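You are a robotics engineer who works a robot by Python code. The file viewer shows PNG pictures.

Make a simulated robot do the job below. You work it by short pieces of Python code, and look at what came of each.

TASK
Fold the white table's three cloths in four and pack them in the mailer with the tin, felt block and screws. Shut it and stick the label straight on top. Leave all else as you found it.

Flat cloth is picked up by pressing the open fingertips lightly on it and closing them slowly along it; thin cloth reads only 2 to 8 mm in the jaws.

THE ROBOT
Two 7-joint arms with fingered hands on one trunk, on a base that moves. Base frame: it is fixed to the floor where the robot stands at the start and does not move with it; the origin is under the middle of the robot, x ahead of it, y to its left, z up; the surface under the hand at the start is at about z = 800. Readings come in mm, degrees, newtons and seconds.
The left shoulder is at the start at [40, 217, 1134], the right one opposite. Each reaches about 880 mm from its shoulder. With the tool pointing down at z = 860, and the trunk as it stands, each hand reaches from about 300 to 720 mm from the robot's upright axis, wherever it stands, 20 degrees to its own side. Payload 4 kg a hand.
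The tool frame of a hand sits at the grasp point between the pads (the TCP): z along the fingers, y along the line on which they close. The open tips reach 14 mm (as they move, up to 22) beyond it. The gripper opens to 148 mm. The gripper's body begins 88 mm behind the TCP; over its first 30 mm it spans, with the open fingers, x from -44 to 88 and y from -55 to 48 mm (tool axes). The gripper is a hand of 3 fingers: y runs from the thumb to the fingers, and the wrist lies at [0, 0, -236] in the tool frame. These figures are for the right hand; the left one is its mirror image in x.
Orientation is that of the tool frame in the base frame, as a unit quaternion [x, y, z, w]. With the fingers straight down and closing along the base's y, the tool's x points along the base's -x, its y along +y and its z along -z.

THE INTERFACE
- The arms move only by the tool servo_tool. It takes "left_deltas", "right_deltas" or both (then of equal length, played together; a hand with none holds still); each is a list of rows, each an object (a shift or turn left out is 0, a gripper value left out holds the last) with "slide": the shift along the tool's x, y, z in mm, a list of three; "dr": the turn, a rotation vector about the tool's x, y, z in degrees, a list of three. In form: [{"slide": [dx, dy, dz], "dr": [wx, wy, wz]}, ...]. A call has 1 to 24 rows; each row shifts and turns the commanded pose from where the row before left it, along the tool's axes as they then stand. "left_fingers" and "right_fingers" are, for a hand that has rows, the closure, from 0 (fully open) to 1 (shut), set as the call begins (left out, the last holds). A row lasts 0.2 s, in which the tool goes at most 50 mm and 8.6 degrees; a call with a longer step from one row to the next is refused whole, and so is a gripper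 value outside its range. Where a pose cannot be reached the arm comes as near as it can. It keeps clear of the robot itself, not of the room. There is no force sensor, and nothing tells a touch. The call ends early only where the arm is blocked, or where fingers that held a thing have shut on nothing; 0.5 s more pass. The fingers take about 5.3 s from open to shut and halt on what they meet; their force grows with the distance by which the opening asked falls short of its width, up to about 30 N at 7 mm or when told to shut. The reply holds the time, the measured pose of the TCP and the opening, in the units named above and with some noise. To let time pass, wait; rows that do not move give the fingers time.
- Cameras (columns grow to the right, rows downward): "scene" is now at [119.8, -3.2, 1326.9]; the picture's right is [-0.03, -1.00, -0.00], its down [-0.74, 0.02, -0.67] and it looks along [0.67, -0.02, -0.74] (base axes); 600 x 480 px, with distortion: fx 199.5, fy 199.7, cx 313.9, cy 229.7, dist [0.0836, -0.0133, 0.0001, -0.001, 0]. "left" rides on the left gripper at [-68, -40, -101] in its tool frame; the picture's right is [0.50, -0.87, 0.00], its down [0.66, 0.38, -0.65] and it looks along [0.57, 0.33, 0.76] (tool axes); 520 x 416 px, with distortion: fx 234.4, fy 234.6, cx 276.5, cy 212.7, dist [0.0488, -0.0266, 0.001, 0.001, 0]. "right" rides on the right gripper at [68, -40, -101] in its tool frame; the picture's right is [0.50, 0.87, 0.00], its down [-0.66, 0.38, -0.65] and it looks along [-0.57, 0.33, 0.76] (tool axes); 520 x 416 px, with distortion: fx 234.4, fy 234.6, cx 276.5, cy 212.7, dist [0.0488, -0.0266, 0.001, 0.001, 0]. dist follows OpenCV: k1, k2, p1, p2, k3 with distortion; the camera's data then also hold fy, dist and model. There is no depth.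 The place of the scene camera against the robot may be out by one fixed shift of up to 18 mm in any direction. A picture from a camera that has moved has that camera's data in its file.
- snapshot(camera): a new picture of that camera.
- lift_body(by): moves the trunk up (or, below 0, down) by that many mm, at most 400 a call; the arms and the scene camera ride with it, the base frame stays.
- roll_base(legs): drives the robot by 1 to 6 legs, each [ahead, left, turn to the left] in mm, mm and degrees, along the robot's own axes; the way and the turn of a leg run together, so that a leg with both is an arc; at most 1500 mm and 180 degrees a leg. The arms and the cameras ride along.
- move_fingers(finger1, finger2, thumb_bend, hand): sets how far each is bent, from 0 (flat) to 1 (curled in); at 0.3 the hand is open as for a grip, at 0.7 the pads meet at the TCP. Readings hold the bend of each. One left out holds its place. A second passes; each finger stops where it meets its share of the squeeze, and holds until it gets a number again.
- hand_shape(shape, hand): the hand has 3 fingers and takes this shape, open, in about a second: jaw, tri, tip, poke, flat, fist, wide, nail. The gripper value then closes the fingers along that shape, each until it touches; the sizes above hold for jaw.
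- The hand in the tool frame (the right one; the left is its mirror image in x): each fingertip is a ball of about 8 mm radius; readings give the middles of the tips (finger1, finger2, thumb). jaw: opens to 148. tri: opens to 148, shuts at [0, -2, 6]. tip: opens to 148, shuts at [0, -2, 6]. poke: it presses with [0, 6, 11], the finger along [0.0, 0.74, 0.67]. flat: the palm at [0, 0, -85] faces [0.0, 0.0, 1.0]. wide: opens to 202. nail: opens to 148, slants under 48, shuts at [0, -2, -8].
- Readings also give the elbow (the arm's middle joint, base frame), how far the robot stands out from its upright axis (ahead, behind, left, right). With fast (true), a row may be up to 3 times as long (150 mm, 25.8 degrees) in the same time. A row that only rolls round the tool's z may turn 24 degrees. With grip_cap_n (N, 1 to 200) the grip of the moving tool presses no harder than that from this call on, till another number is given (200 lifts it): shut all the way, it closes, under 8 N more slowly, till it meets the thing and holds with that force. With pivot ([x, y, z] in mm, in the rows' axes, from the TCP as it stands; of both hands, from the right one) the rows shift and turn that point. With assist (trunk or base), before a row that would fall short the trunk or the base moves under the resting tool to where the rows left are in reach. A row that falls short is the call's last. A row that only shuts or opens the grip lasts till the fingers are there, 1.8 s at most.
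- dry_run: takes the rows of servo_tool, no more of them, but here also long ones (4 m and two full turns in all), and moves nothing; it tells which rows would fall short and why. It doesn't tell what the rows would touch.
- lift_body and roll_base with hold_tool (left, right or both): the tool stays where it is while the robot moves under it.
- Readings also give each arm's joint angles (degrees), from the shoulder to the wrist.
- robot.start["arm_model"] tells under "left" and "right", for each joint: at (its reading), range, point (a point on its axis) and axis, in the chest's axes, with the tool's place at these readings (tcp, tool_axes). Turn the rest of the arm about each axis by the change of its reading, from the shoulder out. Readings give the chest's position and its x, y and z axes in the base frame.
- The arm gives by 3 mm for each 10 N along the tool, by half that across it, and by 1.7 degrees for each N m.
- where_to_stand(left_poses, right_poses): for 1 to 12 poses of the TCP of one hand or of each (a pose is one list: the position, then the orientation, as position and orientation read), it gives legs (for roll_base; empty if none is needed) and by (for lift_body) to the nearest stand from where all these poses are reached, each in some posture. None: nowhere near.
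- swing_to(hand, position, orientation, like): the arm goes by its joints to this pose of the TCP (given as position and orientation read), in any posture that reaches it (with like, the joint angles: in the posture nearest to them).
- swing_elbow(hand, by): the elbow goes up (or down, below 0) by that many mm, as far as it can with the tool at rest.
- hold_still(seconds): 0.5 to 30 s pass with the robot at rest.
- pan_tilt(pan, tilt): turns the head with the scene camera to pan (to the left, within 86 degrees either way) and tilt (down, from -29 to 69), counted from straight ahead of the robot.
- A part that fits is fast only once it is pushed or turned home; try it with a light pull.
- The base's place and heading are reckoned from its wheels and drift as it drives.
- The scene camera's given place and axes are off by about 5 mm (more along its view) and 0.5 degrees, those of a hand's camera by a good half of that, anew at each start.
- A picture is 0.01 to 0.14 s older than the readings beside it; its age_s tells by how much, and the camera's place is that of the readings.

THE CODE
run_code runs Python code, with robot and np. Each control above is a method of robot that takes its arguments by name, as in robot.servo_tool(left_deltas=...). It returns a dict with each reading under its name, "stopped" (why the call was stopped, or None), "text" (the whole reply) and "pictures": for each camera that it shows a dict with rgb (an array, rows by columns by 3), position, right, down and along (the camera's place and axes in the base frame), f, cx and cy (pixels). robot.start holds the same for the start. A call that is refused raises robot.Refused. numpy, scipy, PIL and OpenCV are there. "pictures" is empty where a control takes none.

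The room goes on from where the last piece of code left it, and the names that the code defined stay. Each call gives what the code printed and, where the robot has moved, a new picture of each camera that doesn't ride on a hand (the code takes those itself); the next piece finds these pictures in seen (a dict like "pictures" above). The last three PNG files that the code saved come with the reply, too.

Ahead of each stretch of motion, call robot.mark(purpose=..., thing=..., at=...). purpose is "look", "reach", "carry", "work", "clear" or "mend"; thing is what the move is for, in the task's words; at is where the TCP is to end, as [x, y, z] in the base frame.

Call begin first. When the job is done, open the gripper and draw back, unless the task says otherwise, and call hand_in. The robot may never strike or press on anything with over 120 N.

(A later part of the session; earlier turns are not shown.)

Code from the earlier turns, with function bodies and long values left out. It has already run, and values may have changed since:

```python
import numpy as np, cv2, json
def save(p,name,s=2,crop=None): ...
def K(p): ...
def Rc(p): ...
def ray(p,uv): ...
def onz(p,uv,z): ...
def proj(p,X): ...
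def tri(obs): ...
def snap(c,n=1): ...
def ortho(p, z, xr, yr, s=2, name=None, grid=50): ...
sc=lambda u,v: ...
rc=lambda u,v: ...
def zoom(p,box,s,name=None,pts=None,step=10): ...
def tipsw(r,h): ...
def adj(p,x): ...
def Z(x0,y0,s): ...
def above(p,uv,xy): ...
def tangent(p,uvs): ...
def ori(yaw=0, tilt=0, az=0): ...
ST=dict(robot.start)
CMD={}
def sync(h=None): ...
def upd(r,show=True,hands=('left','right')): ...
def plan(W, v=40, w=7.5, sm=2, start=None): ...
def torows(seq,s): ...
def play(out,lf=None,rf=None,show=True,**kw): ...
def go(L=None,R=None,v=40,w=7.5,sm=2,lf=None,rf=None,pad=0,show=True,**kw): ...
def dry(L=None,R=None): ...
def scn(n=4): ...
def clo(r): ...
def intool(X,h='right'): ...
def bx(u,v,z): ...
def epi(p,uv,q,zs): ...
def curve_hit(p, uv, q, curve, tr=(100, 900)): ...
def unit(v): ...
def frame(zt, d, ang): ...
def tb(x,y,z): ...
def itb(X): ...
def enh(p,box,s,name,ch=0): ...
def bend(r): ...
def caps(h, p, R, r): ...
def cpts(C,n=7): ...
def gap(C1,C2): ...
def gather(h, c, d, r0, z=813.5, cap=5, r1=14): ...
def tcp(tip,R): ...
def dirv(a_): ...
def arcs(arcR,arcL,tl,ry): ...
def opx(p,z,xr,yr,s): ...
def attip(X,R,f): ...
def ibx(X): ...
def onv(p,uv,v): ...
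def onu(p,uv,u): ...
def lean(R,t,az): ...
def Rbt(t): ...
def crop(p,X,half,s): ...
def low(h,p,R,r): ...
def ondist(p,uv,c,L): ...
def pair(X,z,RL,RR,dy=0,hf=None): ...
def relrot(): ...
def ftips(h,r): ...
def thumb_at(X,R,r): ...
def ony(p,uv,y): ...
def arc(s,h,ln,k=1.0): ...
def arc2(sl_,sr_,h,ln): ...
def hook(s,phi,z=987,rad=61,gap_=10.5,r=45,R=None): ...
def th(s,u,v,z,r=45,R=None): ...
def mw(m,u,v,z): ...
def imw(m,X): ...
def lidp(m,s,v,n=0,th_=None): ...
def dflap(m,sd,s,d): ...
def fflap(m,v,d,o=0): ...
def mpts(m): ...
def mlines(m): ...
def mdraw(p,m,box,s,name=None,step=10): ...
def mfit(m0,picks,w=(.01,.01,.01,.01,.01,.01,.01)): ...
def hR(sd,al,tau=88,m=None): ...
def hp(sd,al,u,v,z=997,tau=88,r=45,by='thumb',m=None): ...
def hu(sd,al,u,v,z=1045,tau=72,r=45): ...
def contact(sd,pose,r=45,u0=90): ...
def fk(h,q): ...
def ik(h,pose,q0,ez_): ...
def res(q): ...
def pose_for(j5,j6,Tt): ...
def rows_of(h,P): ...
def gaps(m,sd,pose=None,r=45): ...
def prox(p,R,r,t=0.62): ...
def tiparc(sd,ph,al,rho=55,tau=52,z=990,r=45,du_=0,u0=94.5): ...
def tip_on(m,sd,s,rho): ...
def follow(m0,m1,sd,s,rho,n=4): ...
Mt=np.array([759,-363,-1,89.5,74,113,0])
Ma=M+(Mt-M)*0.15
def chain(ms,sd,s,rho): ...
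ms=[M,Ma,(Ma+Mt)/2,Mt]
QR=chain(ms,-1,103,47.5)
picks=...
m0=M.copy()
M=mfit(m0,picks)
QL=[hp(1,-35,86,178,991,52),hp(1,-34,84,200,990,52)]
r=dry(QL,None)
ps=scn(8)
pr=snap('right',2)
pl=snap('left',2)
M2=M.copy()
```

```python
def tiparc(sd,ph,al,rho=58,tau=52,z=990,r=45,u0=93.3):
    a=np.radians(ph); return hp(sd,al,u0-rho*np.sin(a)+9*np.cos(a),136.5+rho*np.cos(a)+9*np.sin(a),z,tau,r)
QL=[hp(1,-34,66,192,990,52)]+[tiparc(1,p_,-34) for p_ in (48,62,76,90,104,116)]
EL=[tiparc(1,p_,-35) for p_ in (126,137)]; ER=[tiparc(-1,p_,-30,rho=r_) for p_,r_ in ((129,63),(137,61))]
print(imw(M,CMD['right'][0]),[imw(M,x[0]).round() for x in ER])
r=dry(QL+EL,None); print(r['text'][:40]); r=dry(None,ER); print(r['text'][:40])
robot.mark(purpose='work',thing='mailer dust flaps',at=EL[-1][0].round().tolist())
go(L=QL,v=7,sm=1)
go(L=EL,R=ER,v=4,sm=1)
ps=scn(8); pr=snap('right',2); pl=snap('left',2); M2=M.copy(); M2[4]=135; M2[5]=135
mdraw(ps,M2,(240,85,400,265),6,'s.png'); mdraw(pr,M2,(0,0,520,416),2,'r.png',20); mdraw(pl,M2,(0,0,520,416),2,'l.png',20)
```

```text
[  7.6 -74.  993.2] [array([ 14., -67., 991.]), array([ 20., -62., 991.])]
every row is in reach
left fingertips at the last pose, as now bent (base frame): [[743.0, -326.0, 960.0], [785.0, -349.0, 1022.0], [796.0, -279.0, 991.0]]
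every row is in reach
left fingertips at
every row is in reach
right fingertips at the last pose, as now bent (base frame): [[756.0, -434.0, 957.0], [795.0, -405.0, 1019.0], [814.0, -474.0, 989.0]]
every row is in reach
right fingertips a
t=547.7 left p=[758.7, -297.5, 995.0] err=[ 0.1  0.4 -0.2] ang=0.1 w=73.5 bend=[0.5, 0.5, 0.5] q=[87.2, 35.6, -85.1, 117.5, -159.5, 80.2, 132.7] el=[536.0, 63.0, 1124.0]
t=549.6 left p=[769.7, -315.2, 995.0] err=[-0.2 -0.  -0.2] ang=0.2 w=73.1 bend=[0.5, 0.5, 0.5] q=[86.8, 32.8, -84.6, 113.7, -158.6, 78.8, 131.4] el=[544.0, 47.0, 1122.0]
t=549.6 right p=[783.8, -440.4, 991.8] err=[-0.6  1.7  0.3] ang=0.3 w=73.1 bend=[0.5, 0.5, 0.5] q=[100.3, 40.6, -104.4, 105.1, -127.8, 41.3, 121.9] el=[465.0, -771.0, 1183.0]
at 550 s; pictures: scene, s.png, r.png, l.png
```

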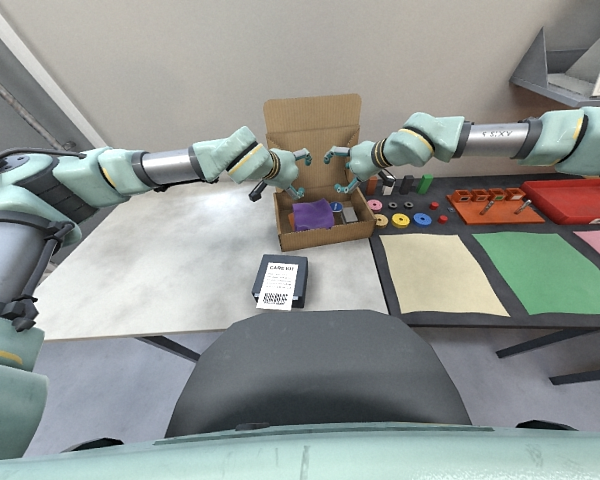

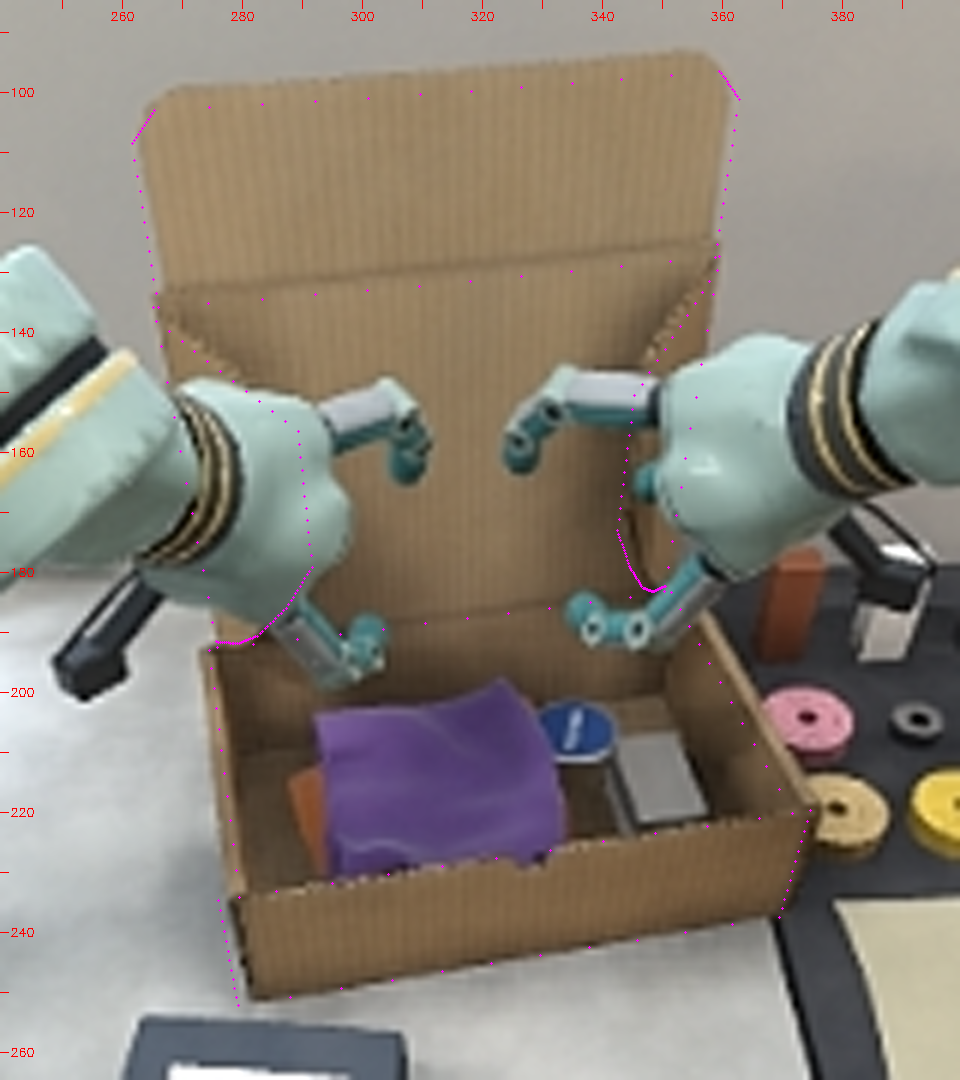

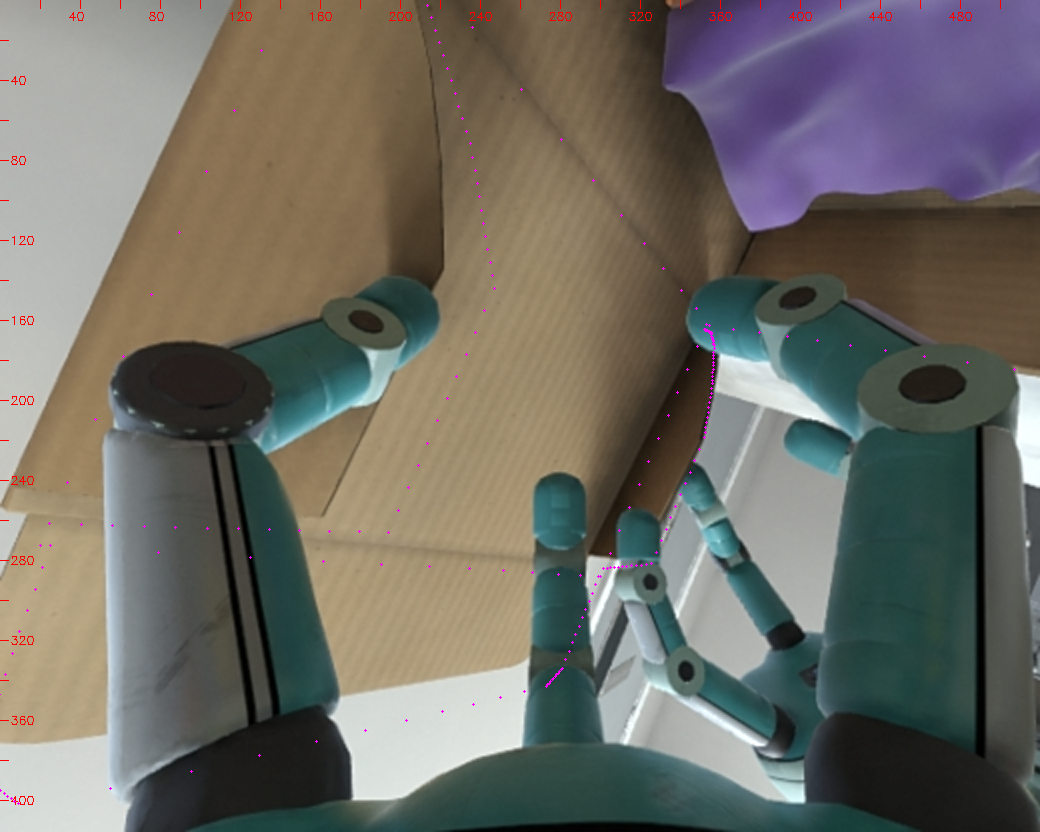

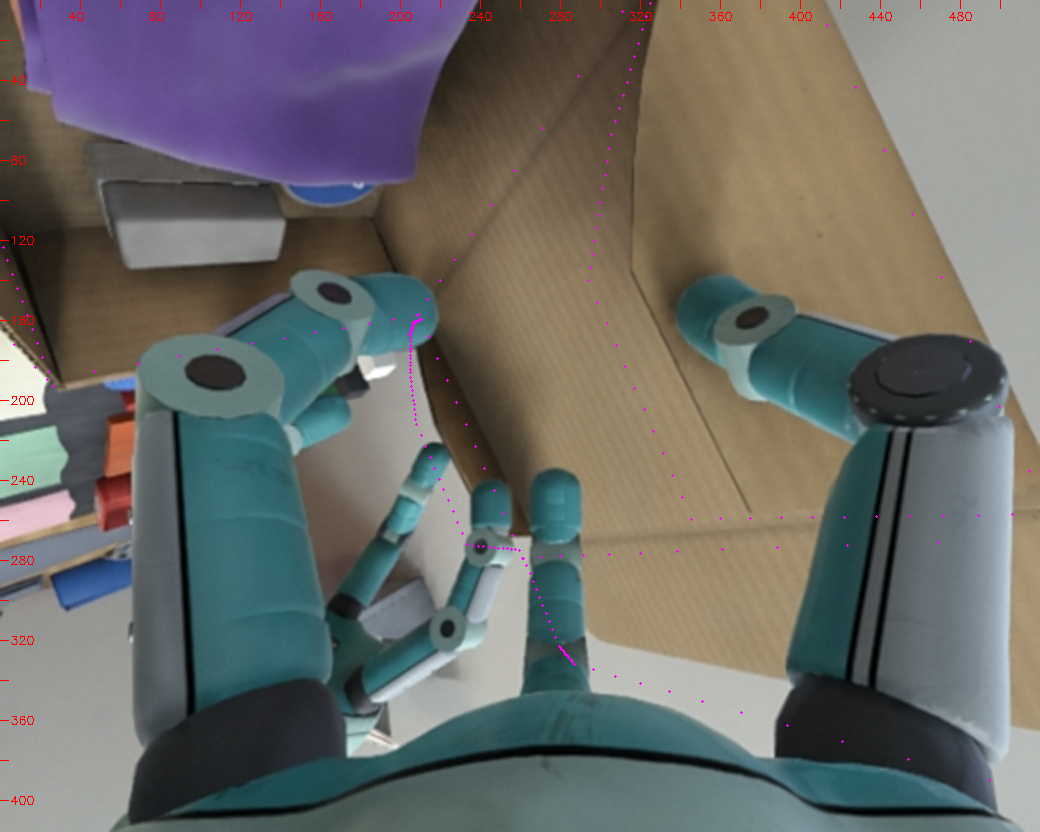

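```python
ps=scn('s0.png') if False else None
import inspect
print(M)
```

```text
[ 757.4 -383.1    6.4   90.1   48.2  116.9    1.8]
at 550 s; pictures: none, as the robot has not moved
```

```python
ps=scn(4); pl=snap('left',3); pr=snap('right',3)
zoom(ps,(200,60,440,290),4,'a.png'); zoom(pl,(0,0,520,416),2,'b.png',step=20); zoom(pr,(0,0,520,416),2,'c.png',step=20)
print({k:v for k,v in ST.items() if k not in ('text','pictures')})
```

```text
{'stopped': None, 'time': 549.6, 'left_position': [769.7, -315.2, 995.0], 'left_orientation': [0.871, -0.221, 0.424, 0.108], 'left_grip_width': 73.1, 'left_shape': 'jaw', 'left_bend': [0.5, 0.5, 0.5], 'left_fingertips': [[-39.3, 22.6, 5.8], [38.3, 22.0, 6.1], [-0.6, -43.9, 5.4]], 'left_joint angles': [86.8, 32.8, -84.6, 113.7, -158.6, 78.8, 131.4], 'left_elbow': [544.0, 47.0, 1122.0], 'right_position': [783.8, -440.4, 991.8], 'right_orientation': [-0.279, 0.855, 0.136, 0.415], 'right_grip_width': 73.1, 'right_shape': 'jaw', 'right_bend': [0.5, 0.5, 0.5], 'right_fingertips': [[39.0, 22.1, 6.0], [-39.4, 22.3, 6.4], [-0.1, -45.0, 6.0]], 'right_joint angles': [100.3, 40.6, -104.4, 105.1, -127.8, 41.3, 121.9], 'right_elbow': [465.0, -771.0, 1183.0], 'trunk travel left (down, up)': [-308.0, 198.0], 'robot x, y, heading': [159.5, -320.5, -3.2], 'stands out': [680.0, 280.0, 450.0, 500.0], 'chest position': [163.3, -320.8, 1136.3], 'chest axes': [[0.9982, -0.0597, -0.0046], [0.0597, 0.9982, 0.0002], [0.0045, -0.0005, 1.0]], 'head pan, tilt': [-1.8, 47.6], 'arm_model': {'left': {'at': [102.17, 31.9, -90.85, 96.27, -117.84, 115.75, -63.91], 'range': [[-66.0, 170.0], [-23.0, 147.0], [-147.0, 147.0], [2.0, 144.0], [-164.0, 164.0], [-164.0, 164.0], [-172.0, 172.0]], 'point': [[34.7, 146.7, 1.0], [34.7, 216.8, 0.9], [125.5, 274.8, 21.0], [353.1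, 384.4, 70.7], [417.4, 317.2, 83.5], [497.7, 147.0, 98.4], [498.2, 147.0, 43.4]], 'axis': [[0.0, -1.0, 0.0003], [-0.2154, 0.0002, 0.9765], [-0.829, -0.5286, -0.1827], [0.2077, 0.0123, -0.9781], [-0.4255, 0.9015, -0.079], [0.3776, 0.7772, 0.5034], [-0.0083, -0.0001, 1.0]], 'slides': [False, False, False, False, False, False, False], 'tcp': [499.7, 147.0, -137.3], 'tool_axes': [[-1.0, 0.0011, -0.0083], [0.0011, 1.0, 0.0001], [0.0083, 0.0001, -1.0]]}, 'right': {'at': [86.47, 42.32, -77.49, 121.54, -130.58, 124.32, 125.67], 'range': [[-66.0, 170.0], [-23.0, 147.0], [-147.0, 147.0], [2.0, 144.0], [-164.0, 164.0], [-164.0, 164.0], [-172.0, 172.0]], 'point': [[34.7, -146.1, 1.0], [34.7, -216.3, 1.0], [115.6, -290.0, -3.5], [324.4, -440.5, -8.9], [370.1, -360.4, 8.3], [404.8, -177.6, 41.2], [405.3, -177.6, -13.8]], 'axis': [[0.0, -1.0, 0.0003], [-0.0569, -0.0003, -0.9984], [0.7382, -0.6733, -0.0419], [-0.09, -0.1599, 0.983], [0.1835, 0.9675, 0.1742], [-0.5013, 0.703, -0.5045], [0.0086, 0.0, -1.0]], 'slides': [False, False, False, False, False, False, False], 'tcp': [406.8, -177.6, -194.4], 'tool_axes': [[-1.0, -0.0011, -0.0087], [-0.0011, 1.0, 0.0], [0.0086, 0.0, -1.0]]}}, "right joints allow a turn about the tool's z of": [110.0, -360.0], "left joints allow a turn about the tool's z of": [360.0, -50.0], 'stopped in row 5 (left hand)': 'the held thing left the tool; the commanded pose is now the measured one', 'left hand out of reach, approached as far as the arm can': 'row 1'}
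at 550 s; pictures: a.png, b.png, c.png
```

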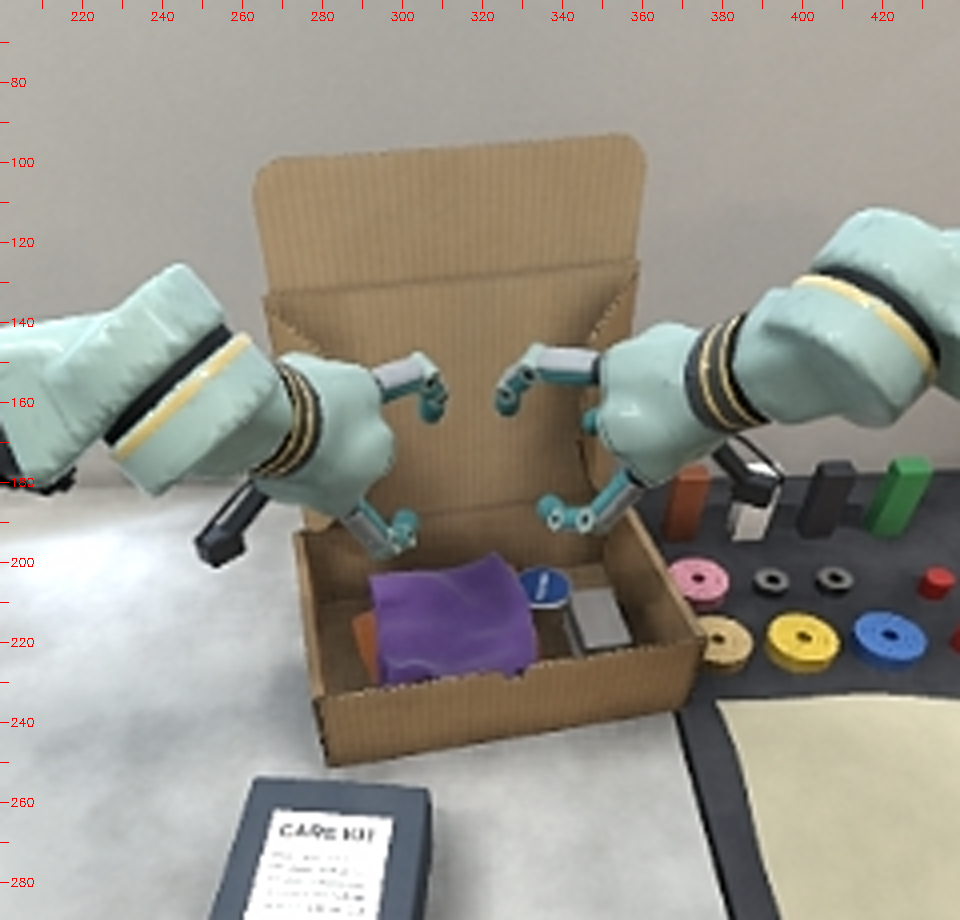

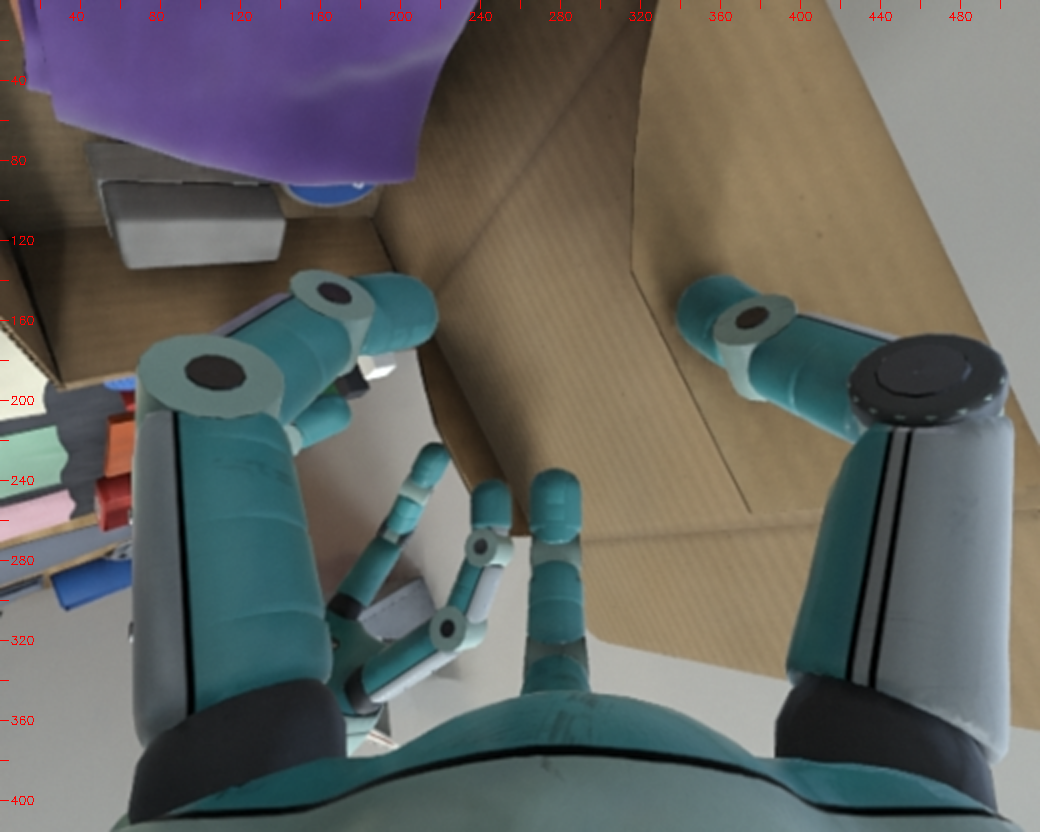

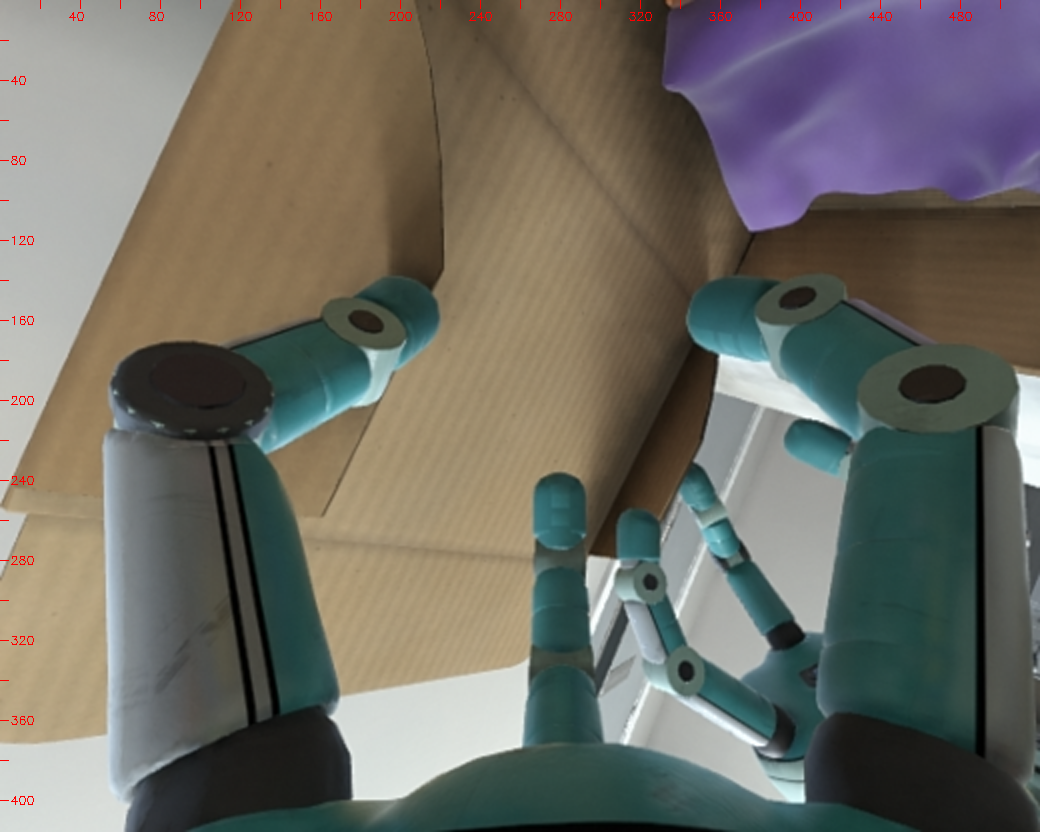

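```python
picks=[(ps,'fbL',(281.3,251)),(ps,'fbR',(371,236.5)),(ps,'creaseL',(265.5,133.5)),(ps,'creaseR',(359.3,124.7)),
(pr,'lowR',(221,135)),(pr,'topR',(162,257)),(pl,'lowL',(316,135)),(pl,'topL',(375,257))]
m0=M.copy(); m0[4]=125; m0[5]=125
M2=mfit(m0,picks)
mdraw(ps,M2,(230,70,410,270),5,'a.png'); mdraw(pl,M2,(0,0,520,416),2,'b.png',20); mdraw(pr,M2,(0,0,520,416),2,'c.png',20)
for h in ('left','right'):
    print(h,[imw(M2,t).round(1) for t in tipsw(ST,h)])
```

```text
fit [ 768.6 -386.8    5.6   93.4  119.1  130.1    1.8] rms 1.43
left [array([-20.9,  63.4, 960.5]), array([  19.3,   37. , 1021.4]), array([ 35.9, 105.3, 991.2])]
right [array([-18. , -45.7, 957.5]), array([  23.9,  -20.7, 1018.8]), array([ 37. , -91.1, 988.1])]
at 550 s; pictures: a.png, b.png, c.png
```

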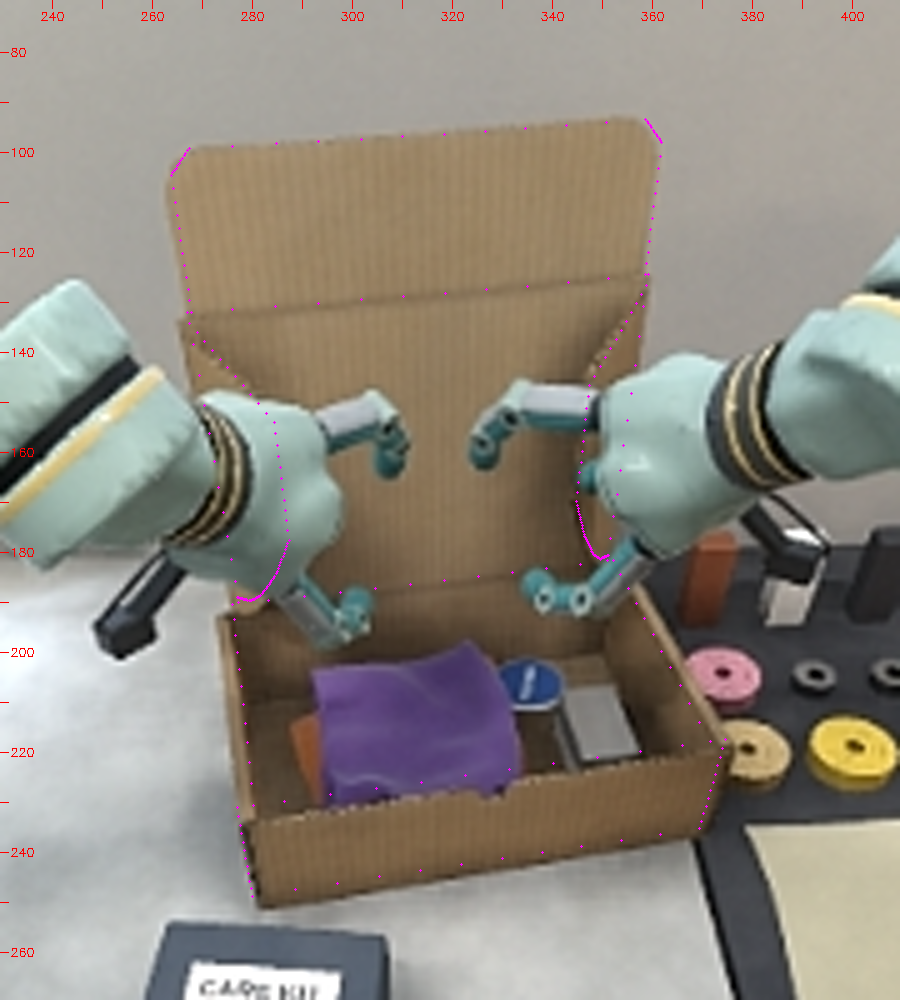

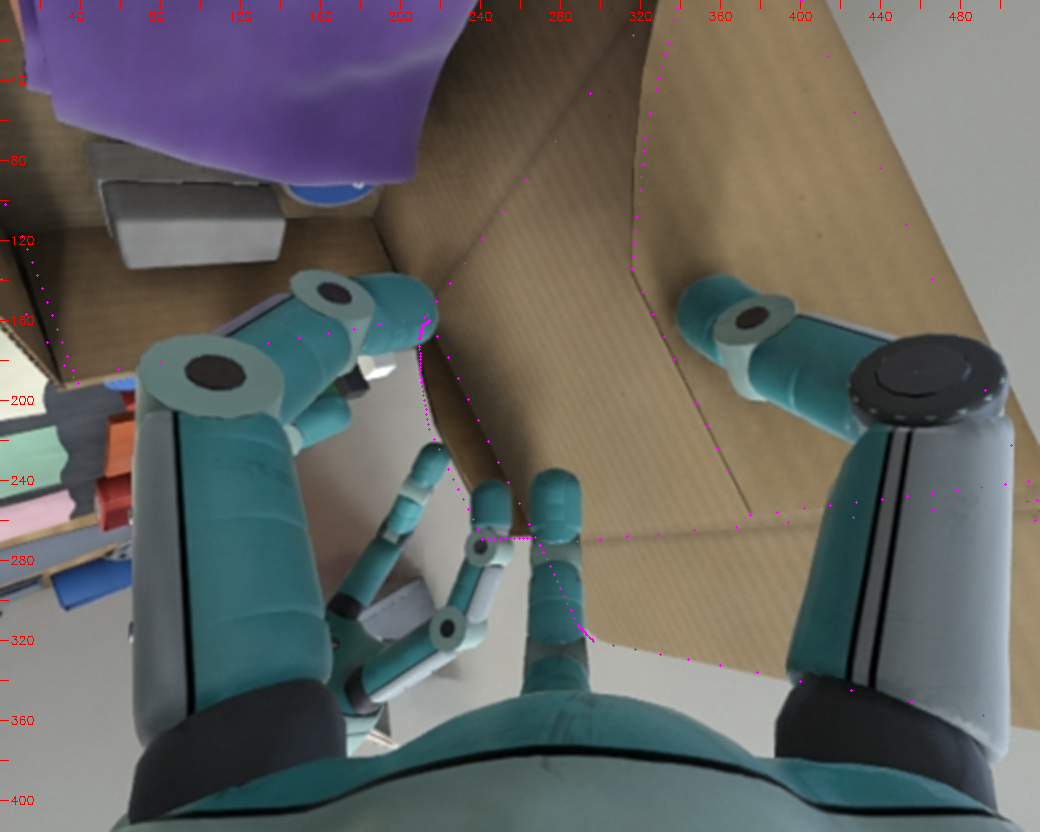

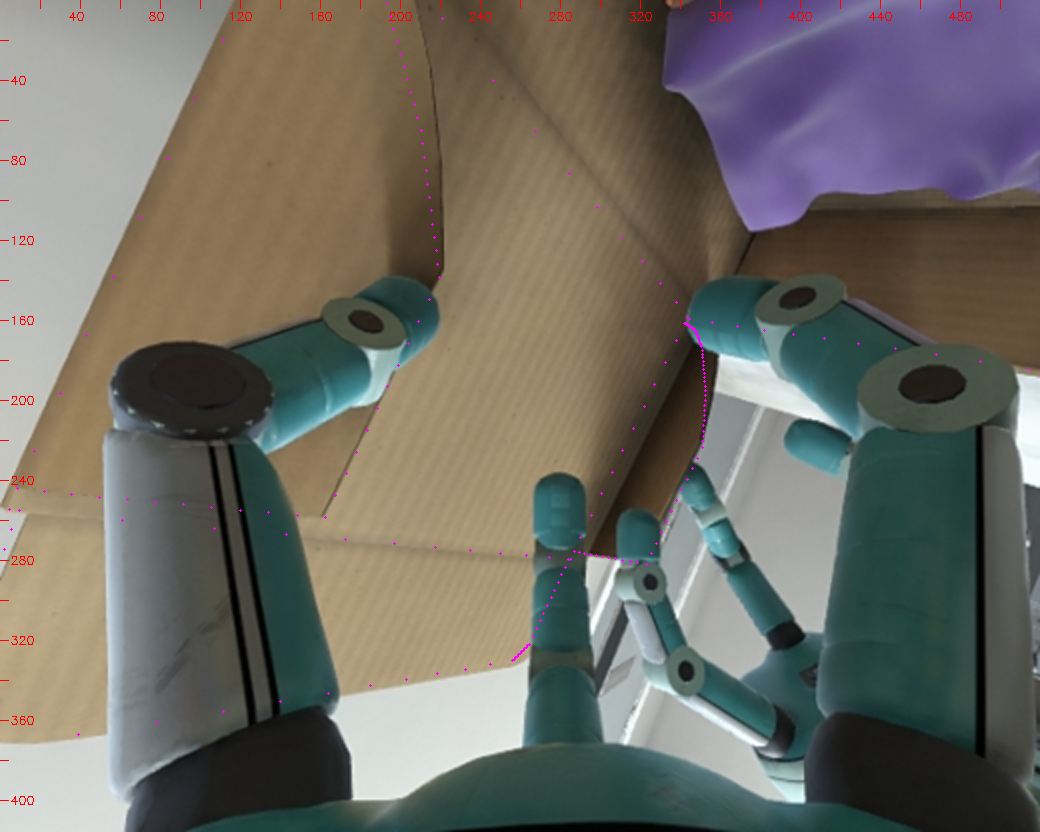

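```python
M=M2.copy()
def mv(du,dv,dz=0,m=None):
    m=M if m is None else m
    return mw(m,du,dv,dz)-mw(m,0,0,0)
robot.mark(purpose='work',thing='mailer dust flaps',at=list(map(float,CMD['left'][0]+mv(8,-12))))
L=[(CMD['left'][0]+mv(8,-12),CMD['left'][1])]; R=[(CMD['right'][0]+mv(3,-0.5),CMD['right'][1])]
r=dry(L,R)
if 'fall short' not in r['text']:
    go(L,R,v=5)
ps=scn(4); pl=snap('left',3); pr=snap('right',3)
mdraw(ps,M,(230,70,410,270),5,'a.png'); mdraw(pl,M,(0,0,520,416),2,'b.png',20); mdraw(pr,M,(0,0,520,416),2,'c.png',20)
```

```text
every row is in reach
left fingertips at the last pose, as now bent (base frame): [[752.0, -337.0, 960.0], [794.0, -360.0, 1022.0], [804.0, -290.0, 992.0]]
right fingertips at the last pose, as now bent (base frame): [[759.0, -434.0, 957.0], [798.0, -405.0, 1019.0], [818.0, -474.0, 988.0]]
t=550.9 left p=[779.1, -325.8, 994.8] err=[ 0.1  0.6 -0.4] ang=0.1 w=73.1 bend=[0.5, 0.5, 0.5] q=[87.6, 30.9, -85.5, 110.8, -157.7, 77.4, 131.7] el=[549.0, 35.0, 1125.0]
t=550.9 right p=[786.8, -440.5, 992.2] err=[-0.6  1.8  0.7] ang=0.3 w=73.1 bend=[0.5, 0.5, 0.51] q=[100.4, 40.3, -104.4, 104.4, -127.0, 41.1, 121.2] el=[466.0, -770.0, 1183.0]
at 551 s; pictures: scene, a.png, b.png, c.png
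```

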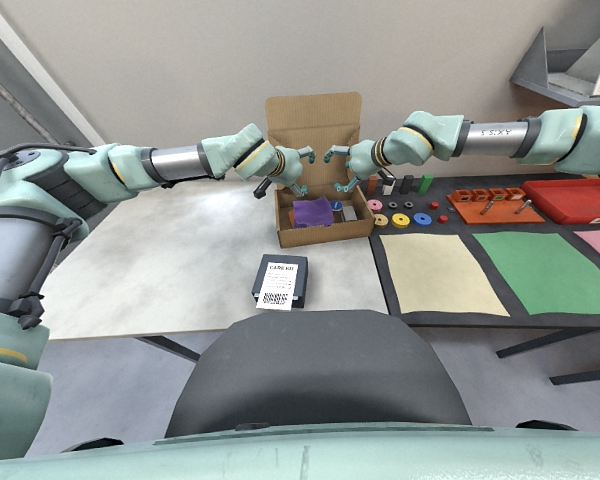

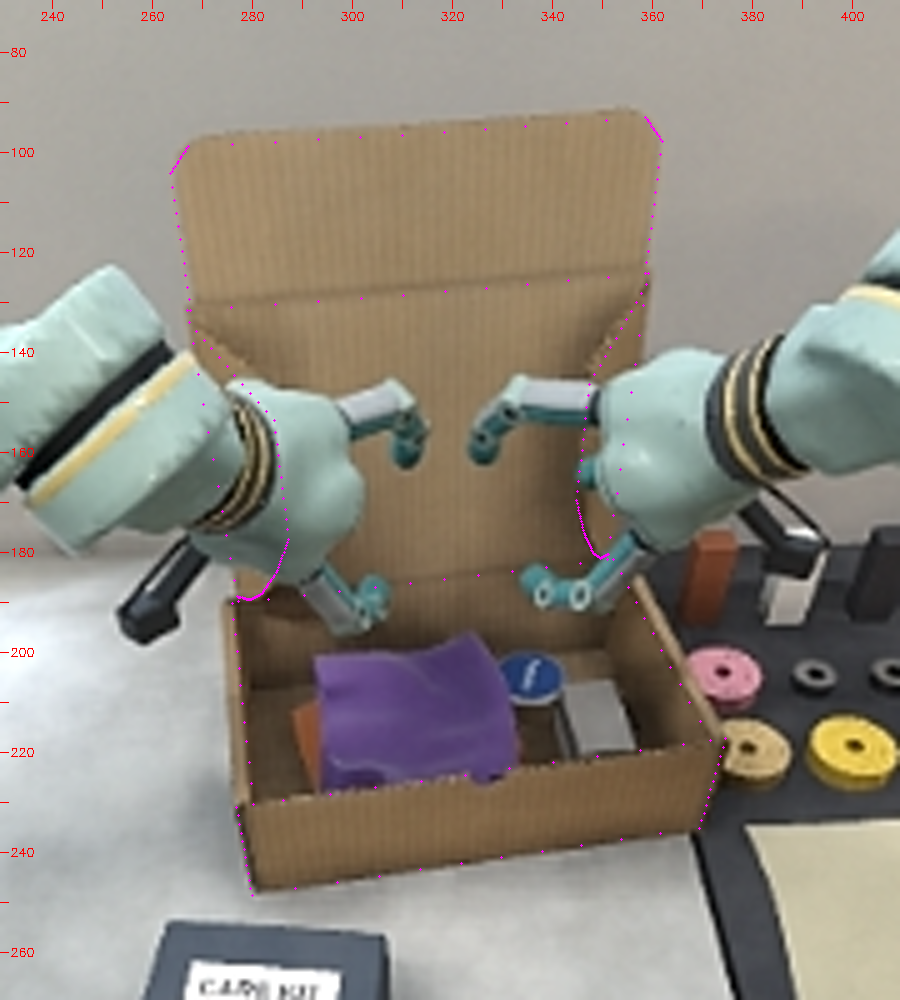

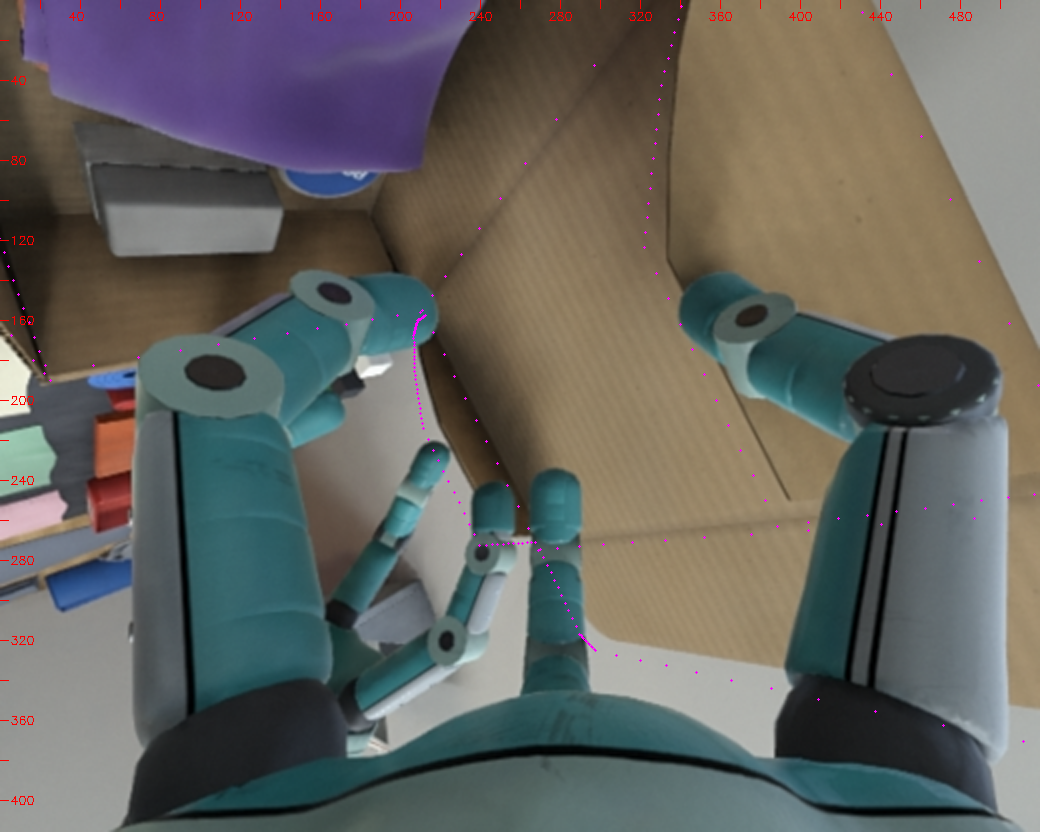

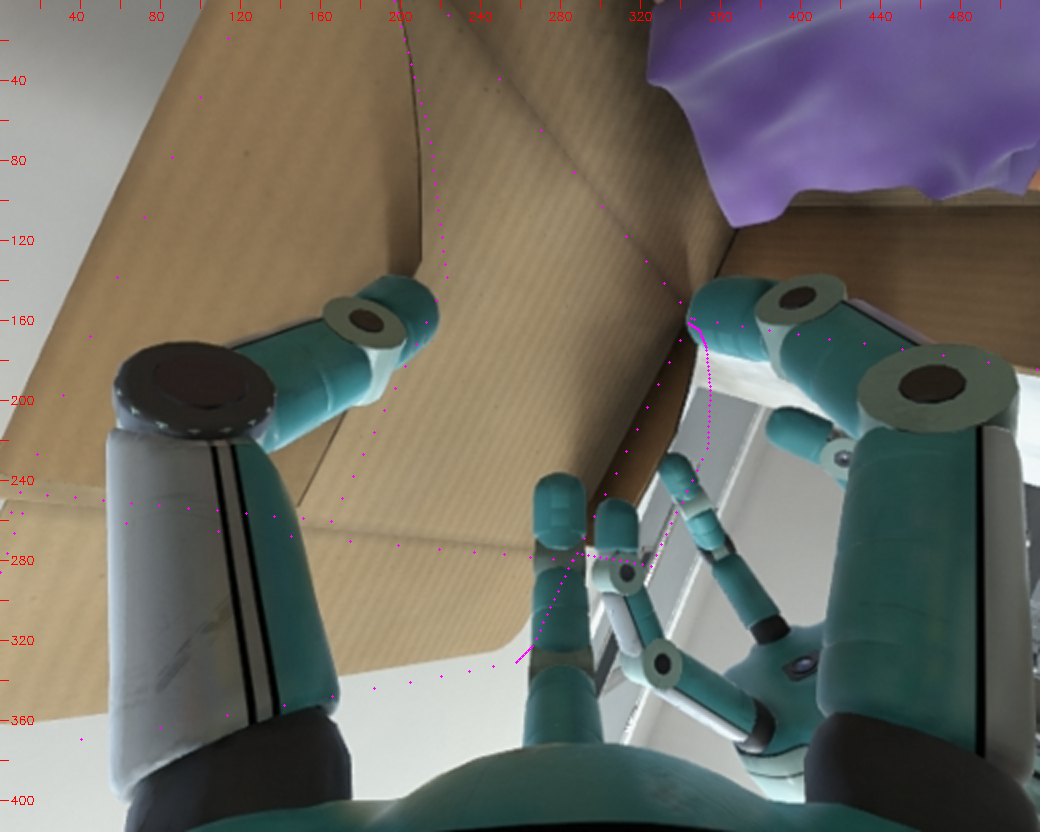

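```python
picks=[(ps,'fbL',(280.8,247.7)),(ps,'fbR',(370.3,236)),(ps,'creaseL',(267.3,131.2)),(ps,'creaseR',(359.3,124.2)),
(pr,'lowR',(210.5,130)),(pr,'topR',(149,253)),(pl,'lowL',(333.5,129)),(pl,'topL',(395,250))]
M2=mfit(M,picks)
for h in ('left','right'):
    print(h,[imw(M2,t).round(1) for t in tipsw(ST,h)])
print(gaps(M2,1),gaps(M2,-1))
mdraw(ps,M2,(230,70,410,270),5,'a.png')
```

```text
fit [ 778.8 -386.8    4.2   94.2  122.1  126.8    1.8] rms 1.81
left [array([-24. ,  52.5, 960.3]), array([  16.8,   26.9, 1021.2]), array([ 32.7,  96.4, 991.5])]
right [array([-24.1, -45.6, 957.9]), array([  17.2,  -19.7, 1019.3]), array([ 32. , -89.7, 988.4])]
[(34.5, 1.0, (127.0, 75.0)), (9.8, 1.0, (109.0, 70.0)), (-5.7, 1.0, (100.0, 77.5))] [(36.1, 1.0, (124.0, 77.5)), (11.1, 1.0, (106.0, 72.5)), (-2.8, 1.0, (97.0, 77.5))]
at 551 s; pictures: a.png
```

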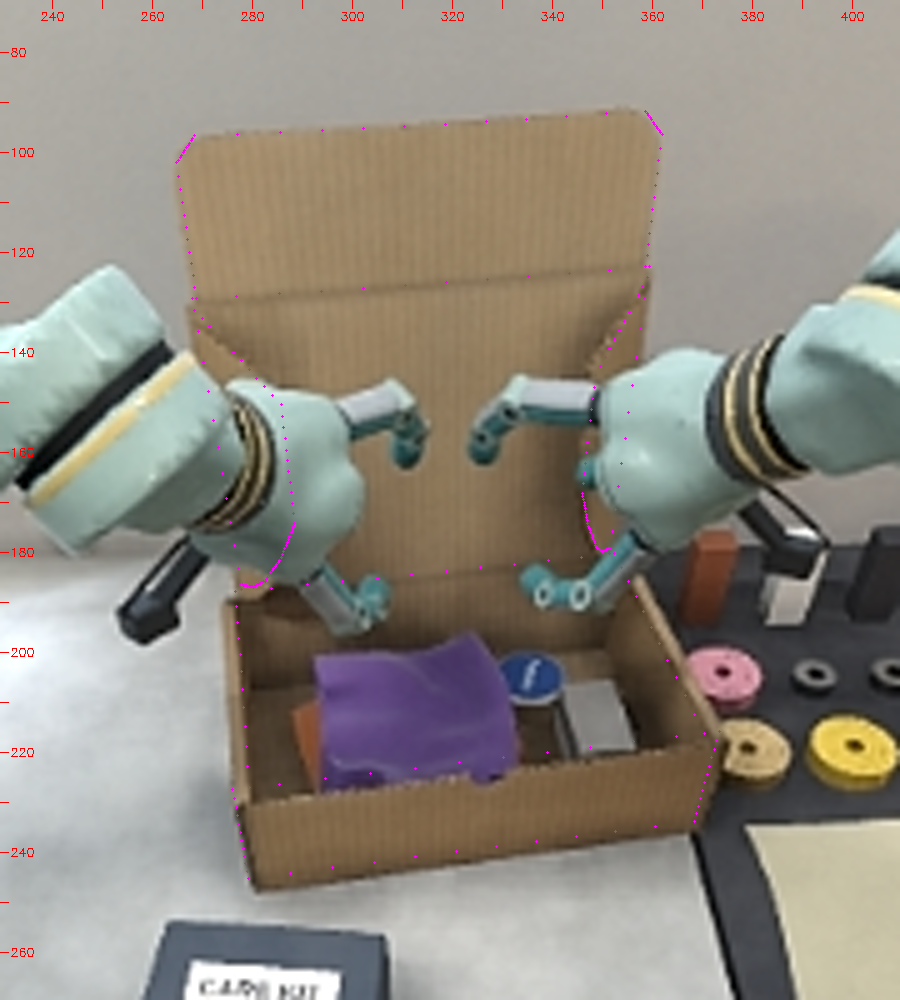

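```python
M=M2.copy()
u0=93.3+105*np.sin(np.radians(M[3]-90))
def tiparc2(sd,ph,al,rho,u0,tau=52,z=990,r=45):
    return tiparc(sd,ph,al,rho,tau,z,r,u0)
for sd,h in ((1,'left'),(-1,'right')):
    t=imw(M,tipsw(ST,h)[2]); du=u0-t[0]; dv=abs(t[1])-136.5; d=np.hypot(du,dv)
    print(h,'rho',np.sqrt(d*d-81).round(1),'phi',(np.degrees(np.arctan2(du,dv))+np.degrees(np.arcsin(9/d))).round(1))
L=[tiparc2(1,ph,-35,rho,u_) for ph,rho,u_ in ((118,76,99),(105,73,96.5),(90,70,94.5),(74,68,93.5))]
R=[tiparc2(-1,ph,-30,rho,u_,z=988.5) for ph,rho,u_ in ((120,78,99),(106,74,96.5),(90,70,94.5),(74,68,93.5))]
print([ (p-CMD['left'][0]).round(1) for p,_ in L]); print([ (p-CMD['right'][0]).round(1) for p,_ in R])
r=dry(L,R)
```

```text
left rho 78.6 phi 127.0
right rho 82.8 phi 130.4
[array([-5.2, 14.1,  0. ]), array([-10.5,  31.3,   0. ]), array([-11. ,  50.5,   0. ]), array([-6.3, 69.3,  0. ])]
[array([ -1.5, -13. ,  -1.5]), array([ -4.1, -32.7,  -1.5]), array([ -1. , -53.3,  -1.5]), array([  6.4, -71.2,  -1.5])]
every row is in reach
left fingertips at the last pose, as now bent (base frame): [[745.0, -266.0, 960.0], [787.0, -291.0, 1022.0], [800.0, -221.0, 991.0]]
right fingertips at the last pose, as now bent (base frame): [[766.0, -504.0, 956.0], [805.0, -477.0, 1017.0], [823.0, -546.0, 987.0]]
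at 551 s; pictures: scene
```

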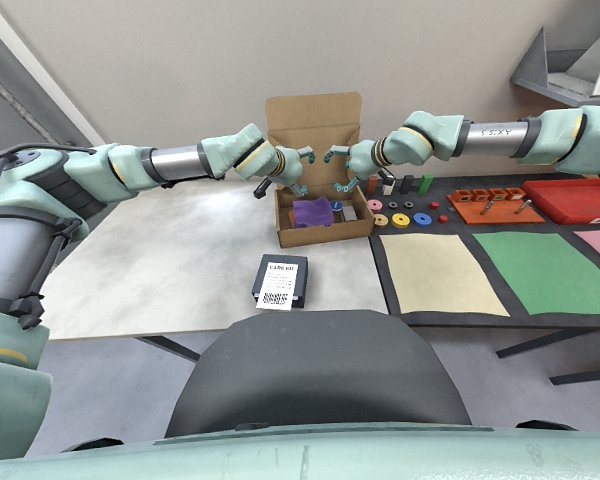

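```python
robot.mark(purpose='clear',thing='mailer dust flaps',at=list(map(float,L[-1][0])))
go(L,R,v=14)
ps=scn(4); pl=snap('left',3); pr=snap('right',3)
zoom(ps,(230,70,410,270),5,'a.png'); zoom(pl,(0,0,520,416),2,'b.png',step=20); zoom(pr,(0,0,520,416),2,'c.png',step=20)
```

```text
t=553.0 left p=[773.2, -257.6, 995.0] err=[ 0.4 -0.6 -0.2] ang=0.2 w=73.8 bend=[0.5, 0.5, 0.5] q=[85.3, 42.3, -82.6, 115.3, -151.2, 70.9, 125.0] el=[513.0, 99.0, 1118.0]
t=553.0 right p=[793.1, -511.1, 990.6] err=[-0.8  2.4  0.6] ang=0.1 w=72.4 bend=[0.5, 0.5, 0.51] q=[100.9, 47.7, -106.1, 102.4, -118.2, 36.8, 111.0] el=[433.0, -805.0, 1180.0]
at 553 s; pictures: scene, a.png, b.png, c.png
```

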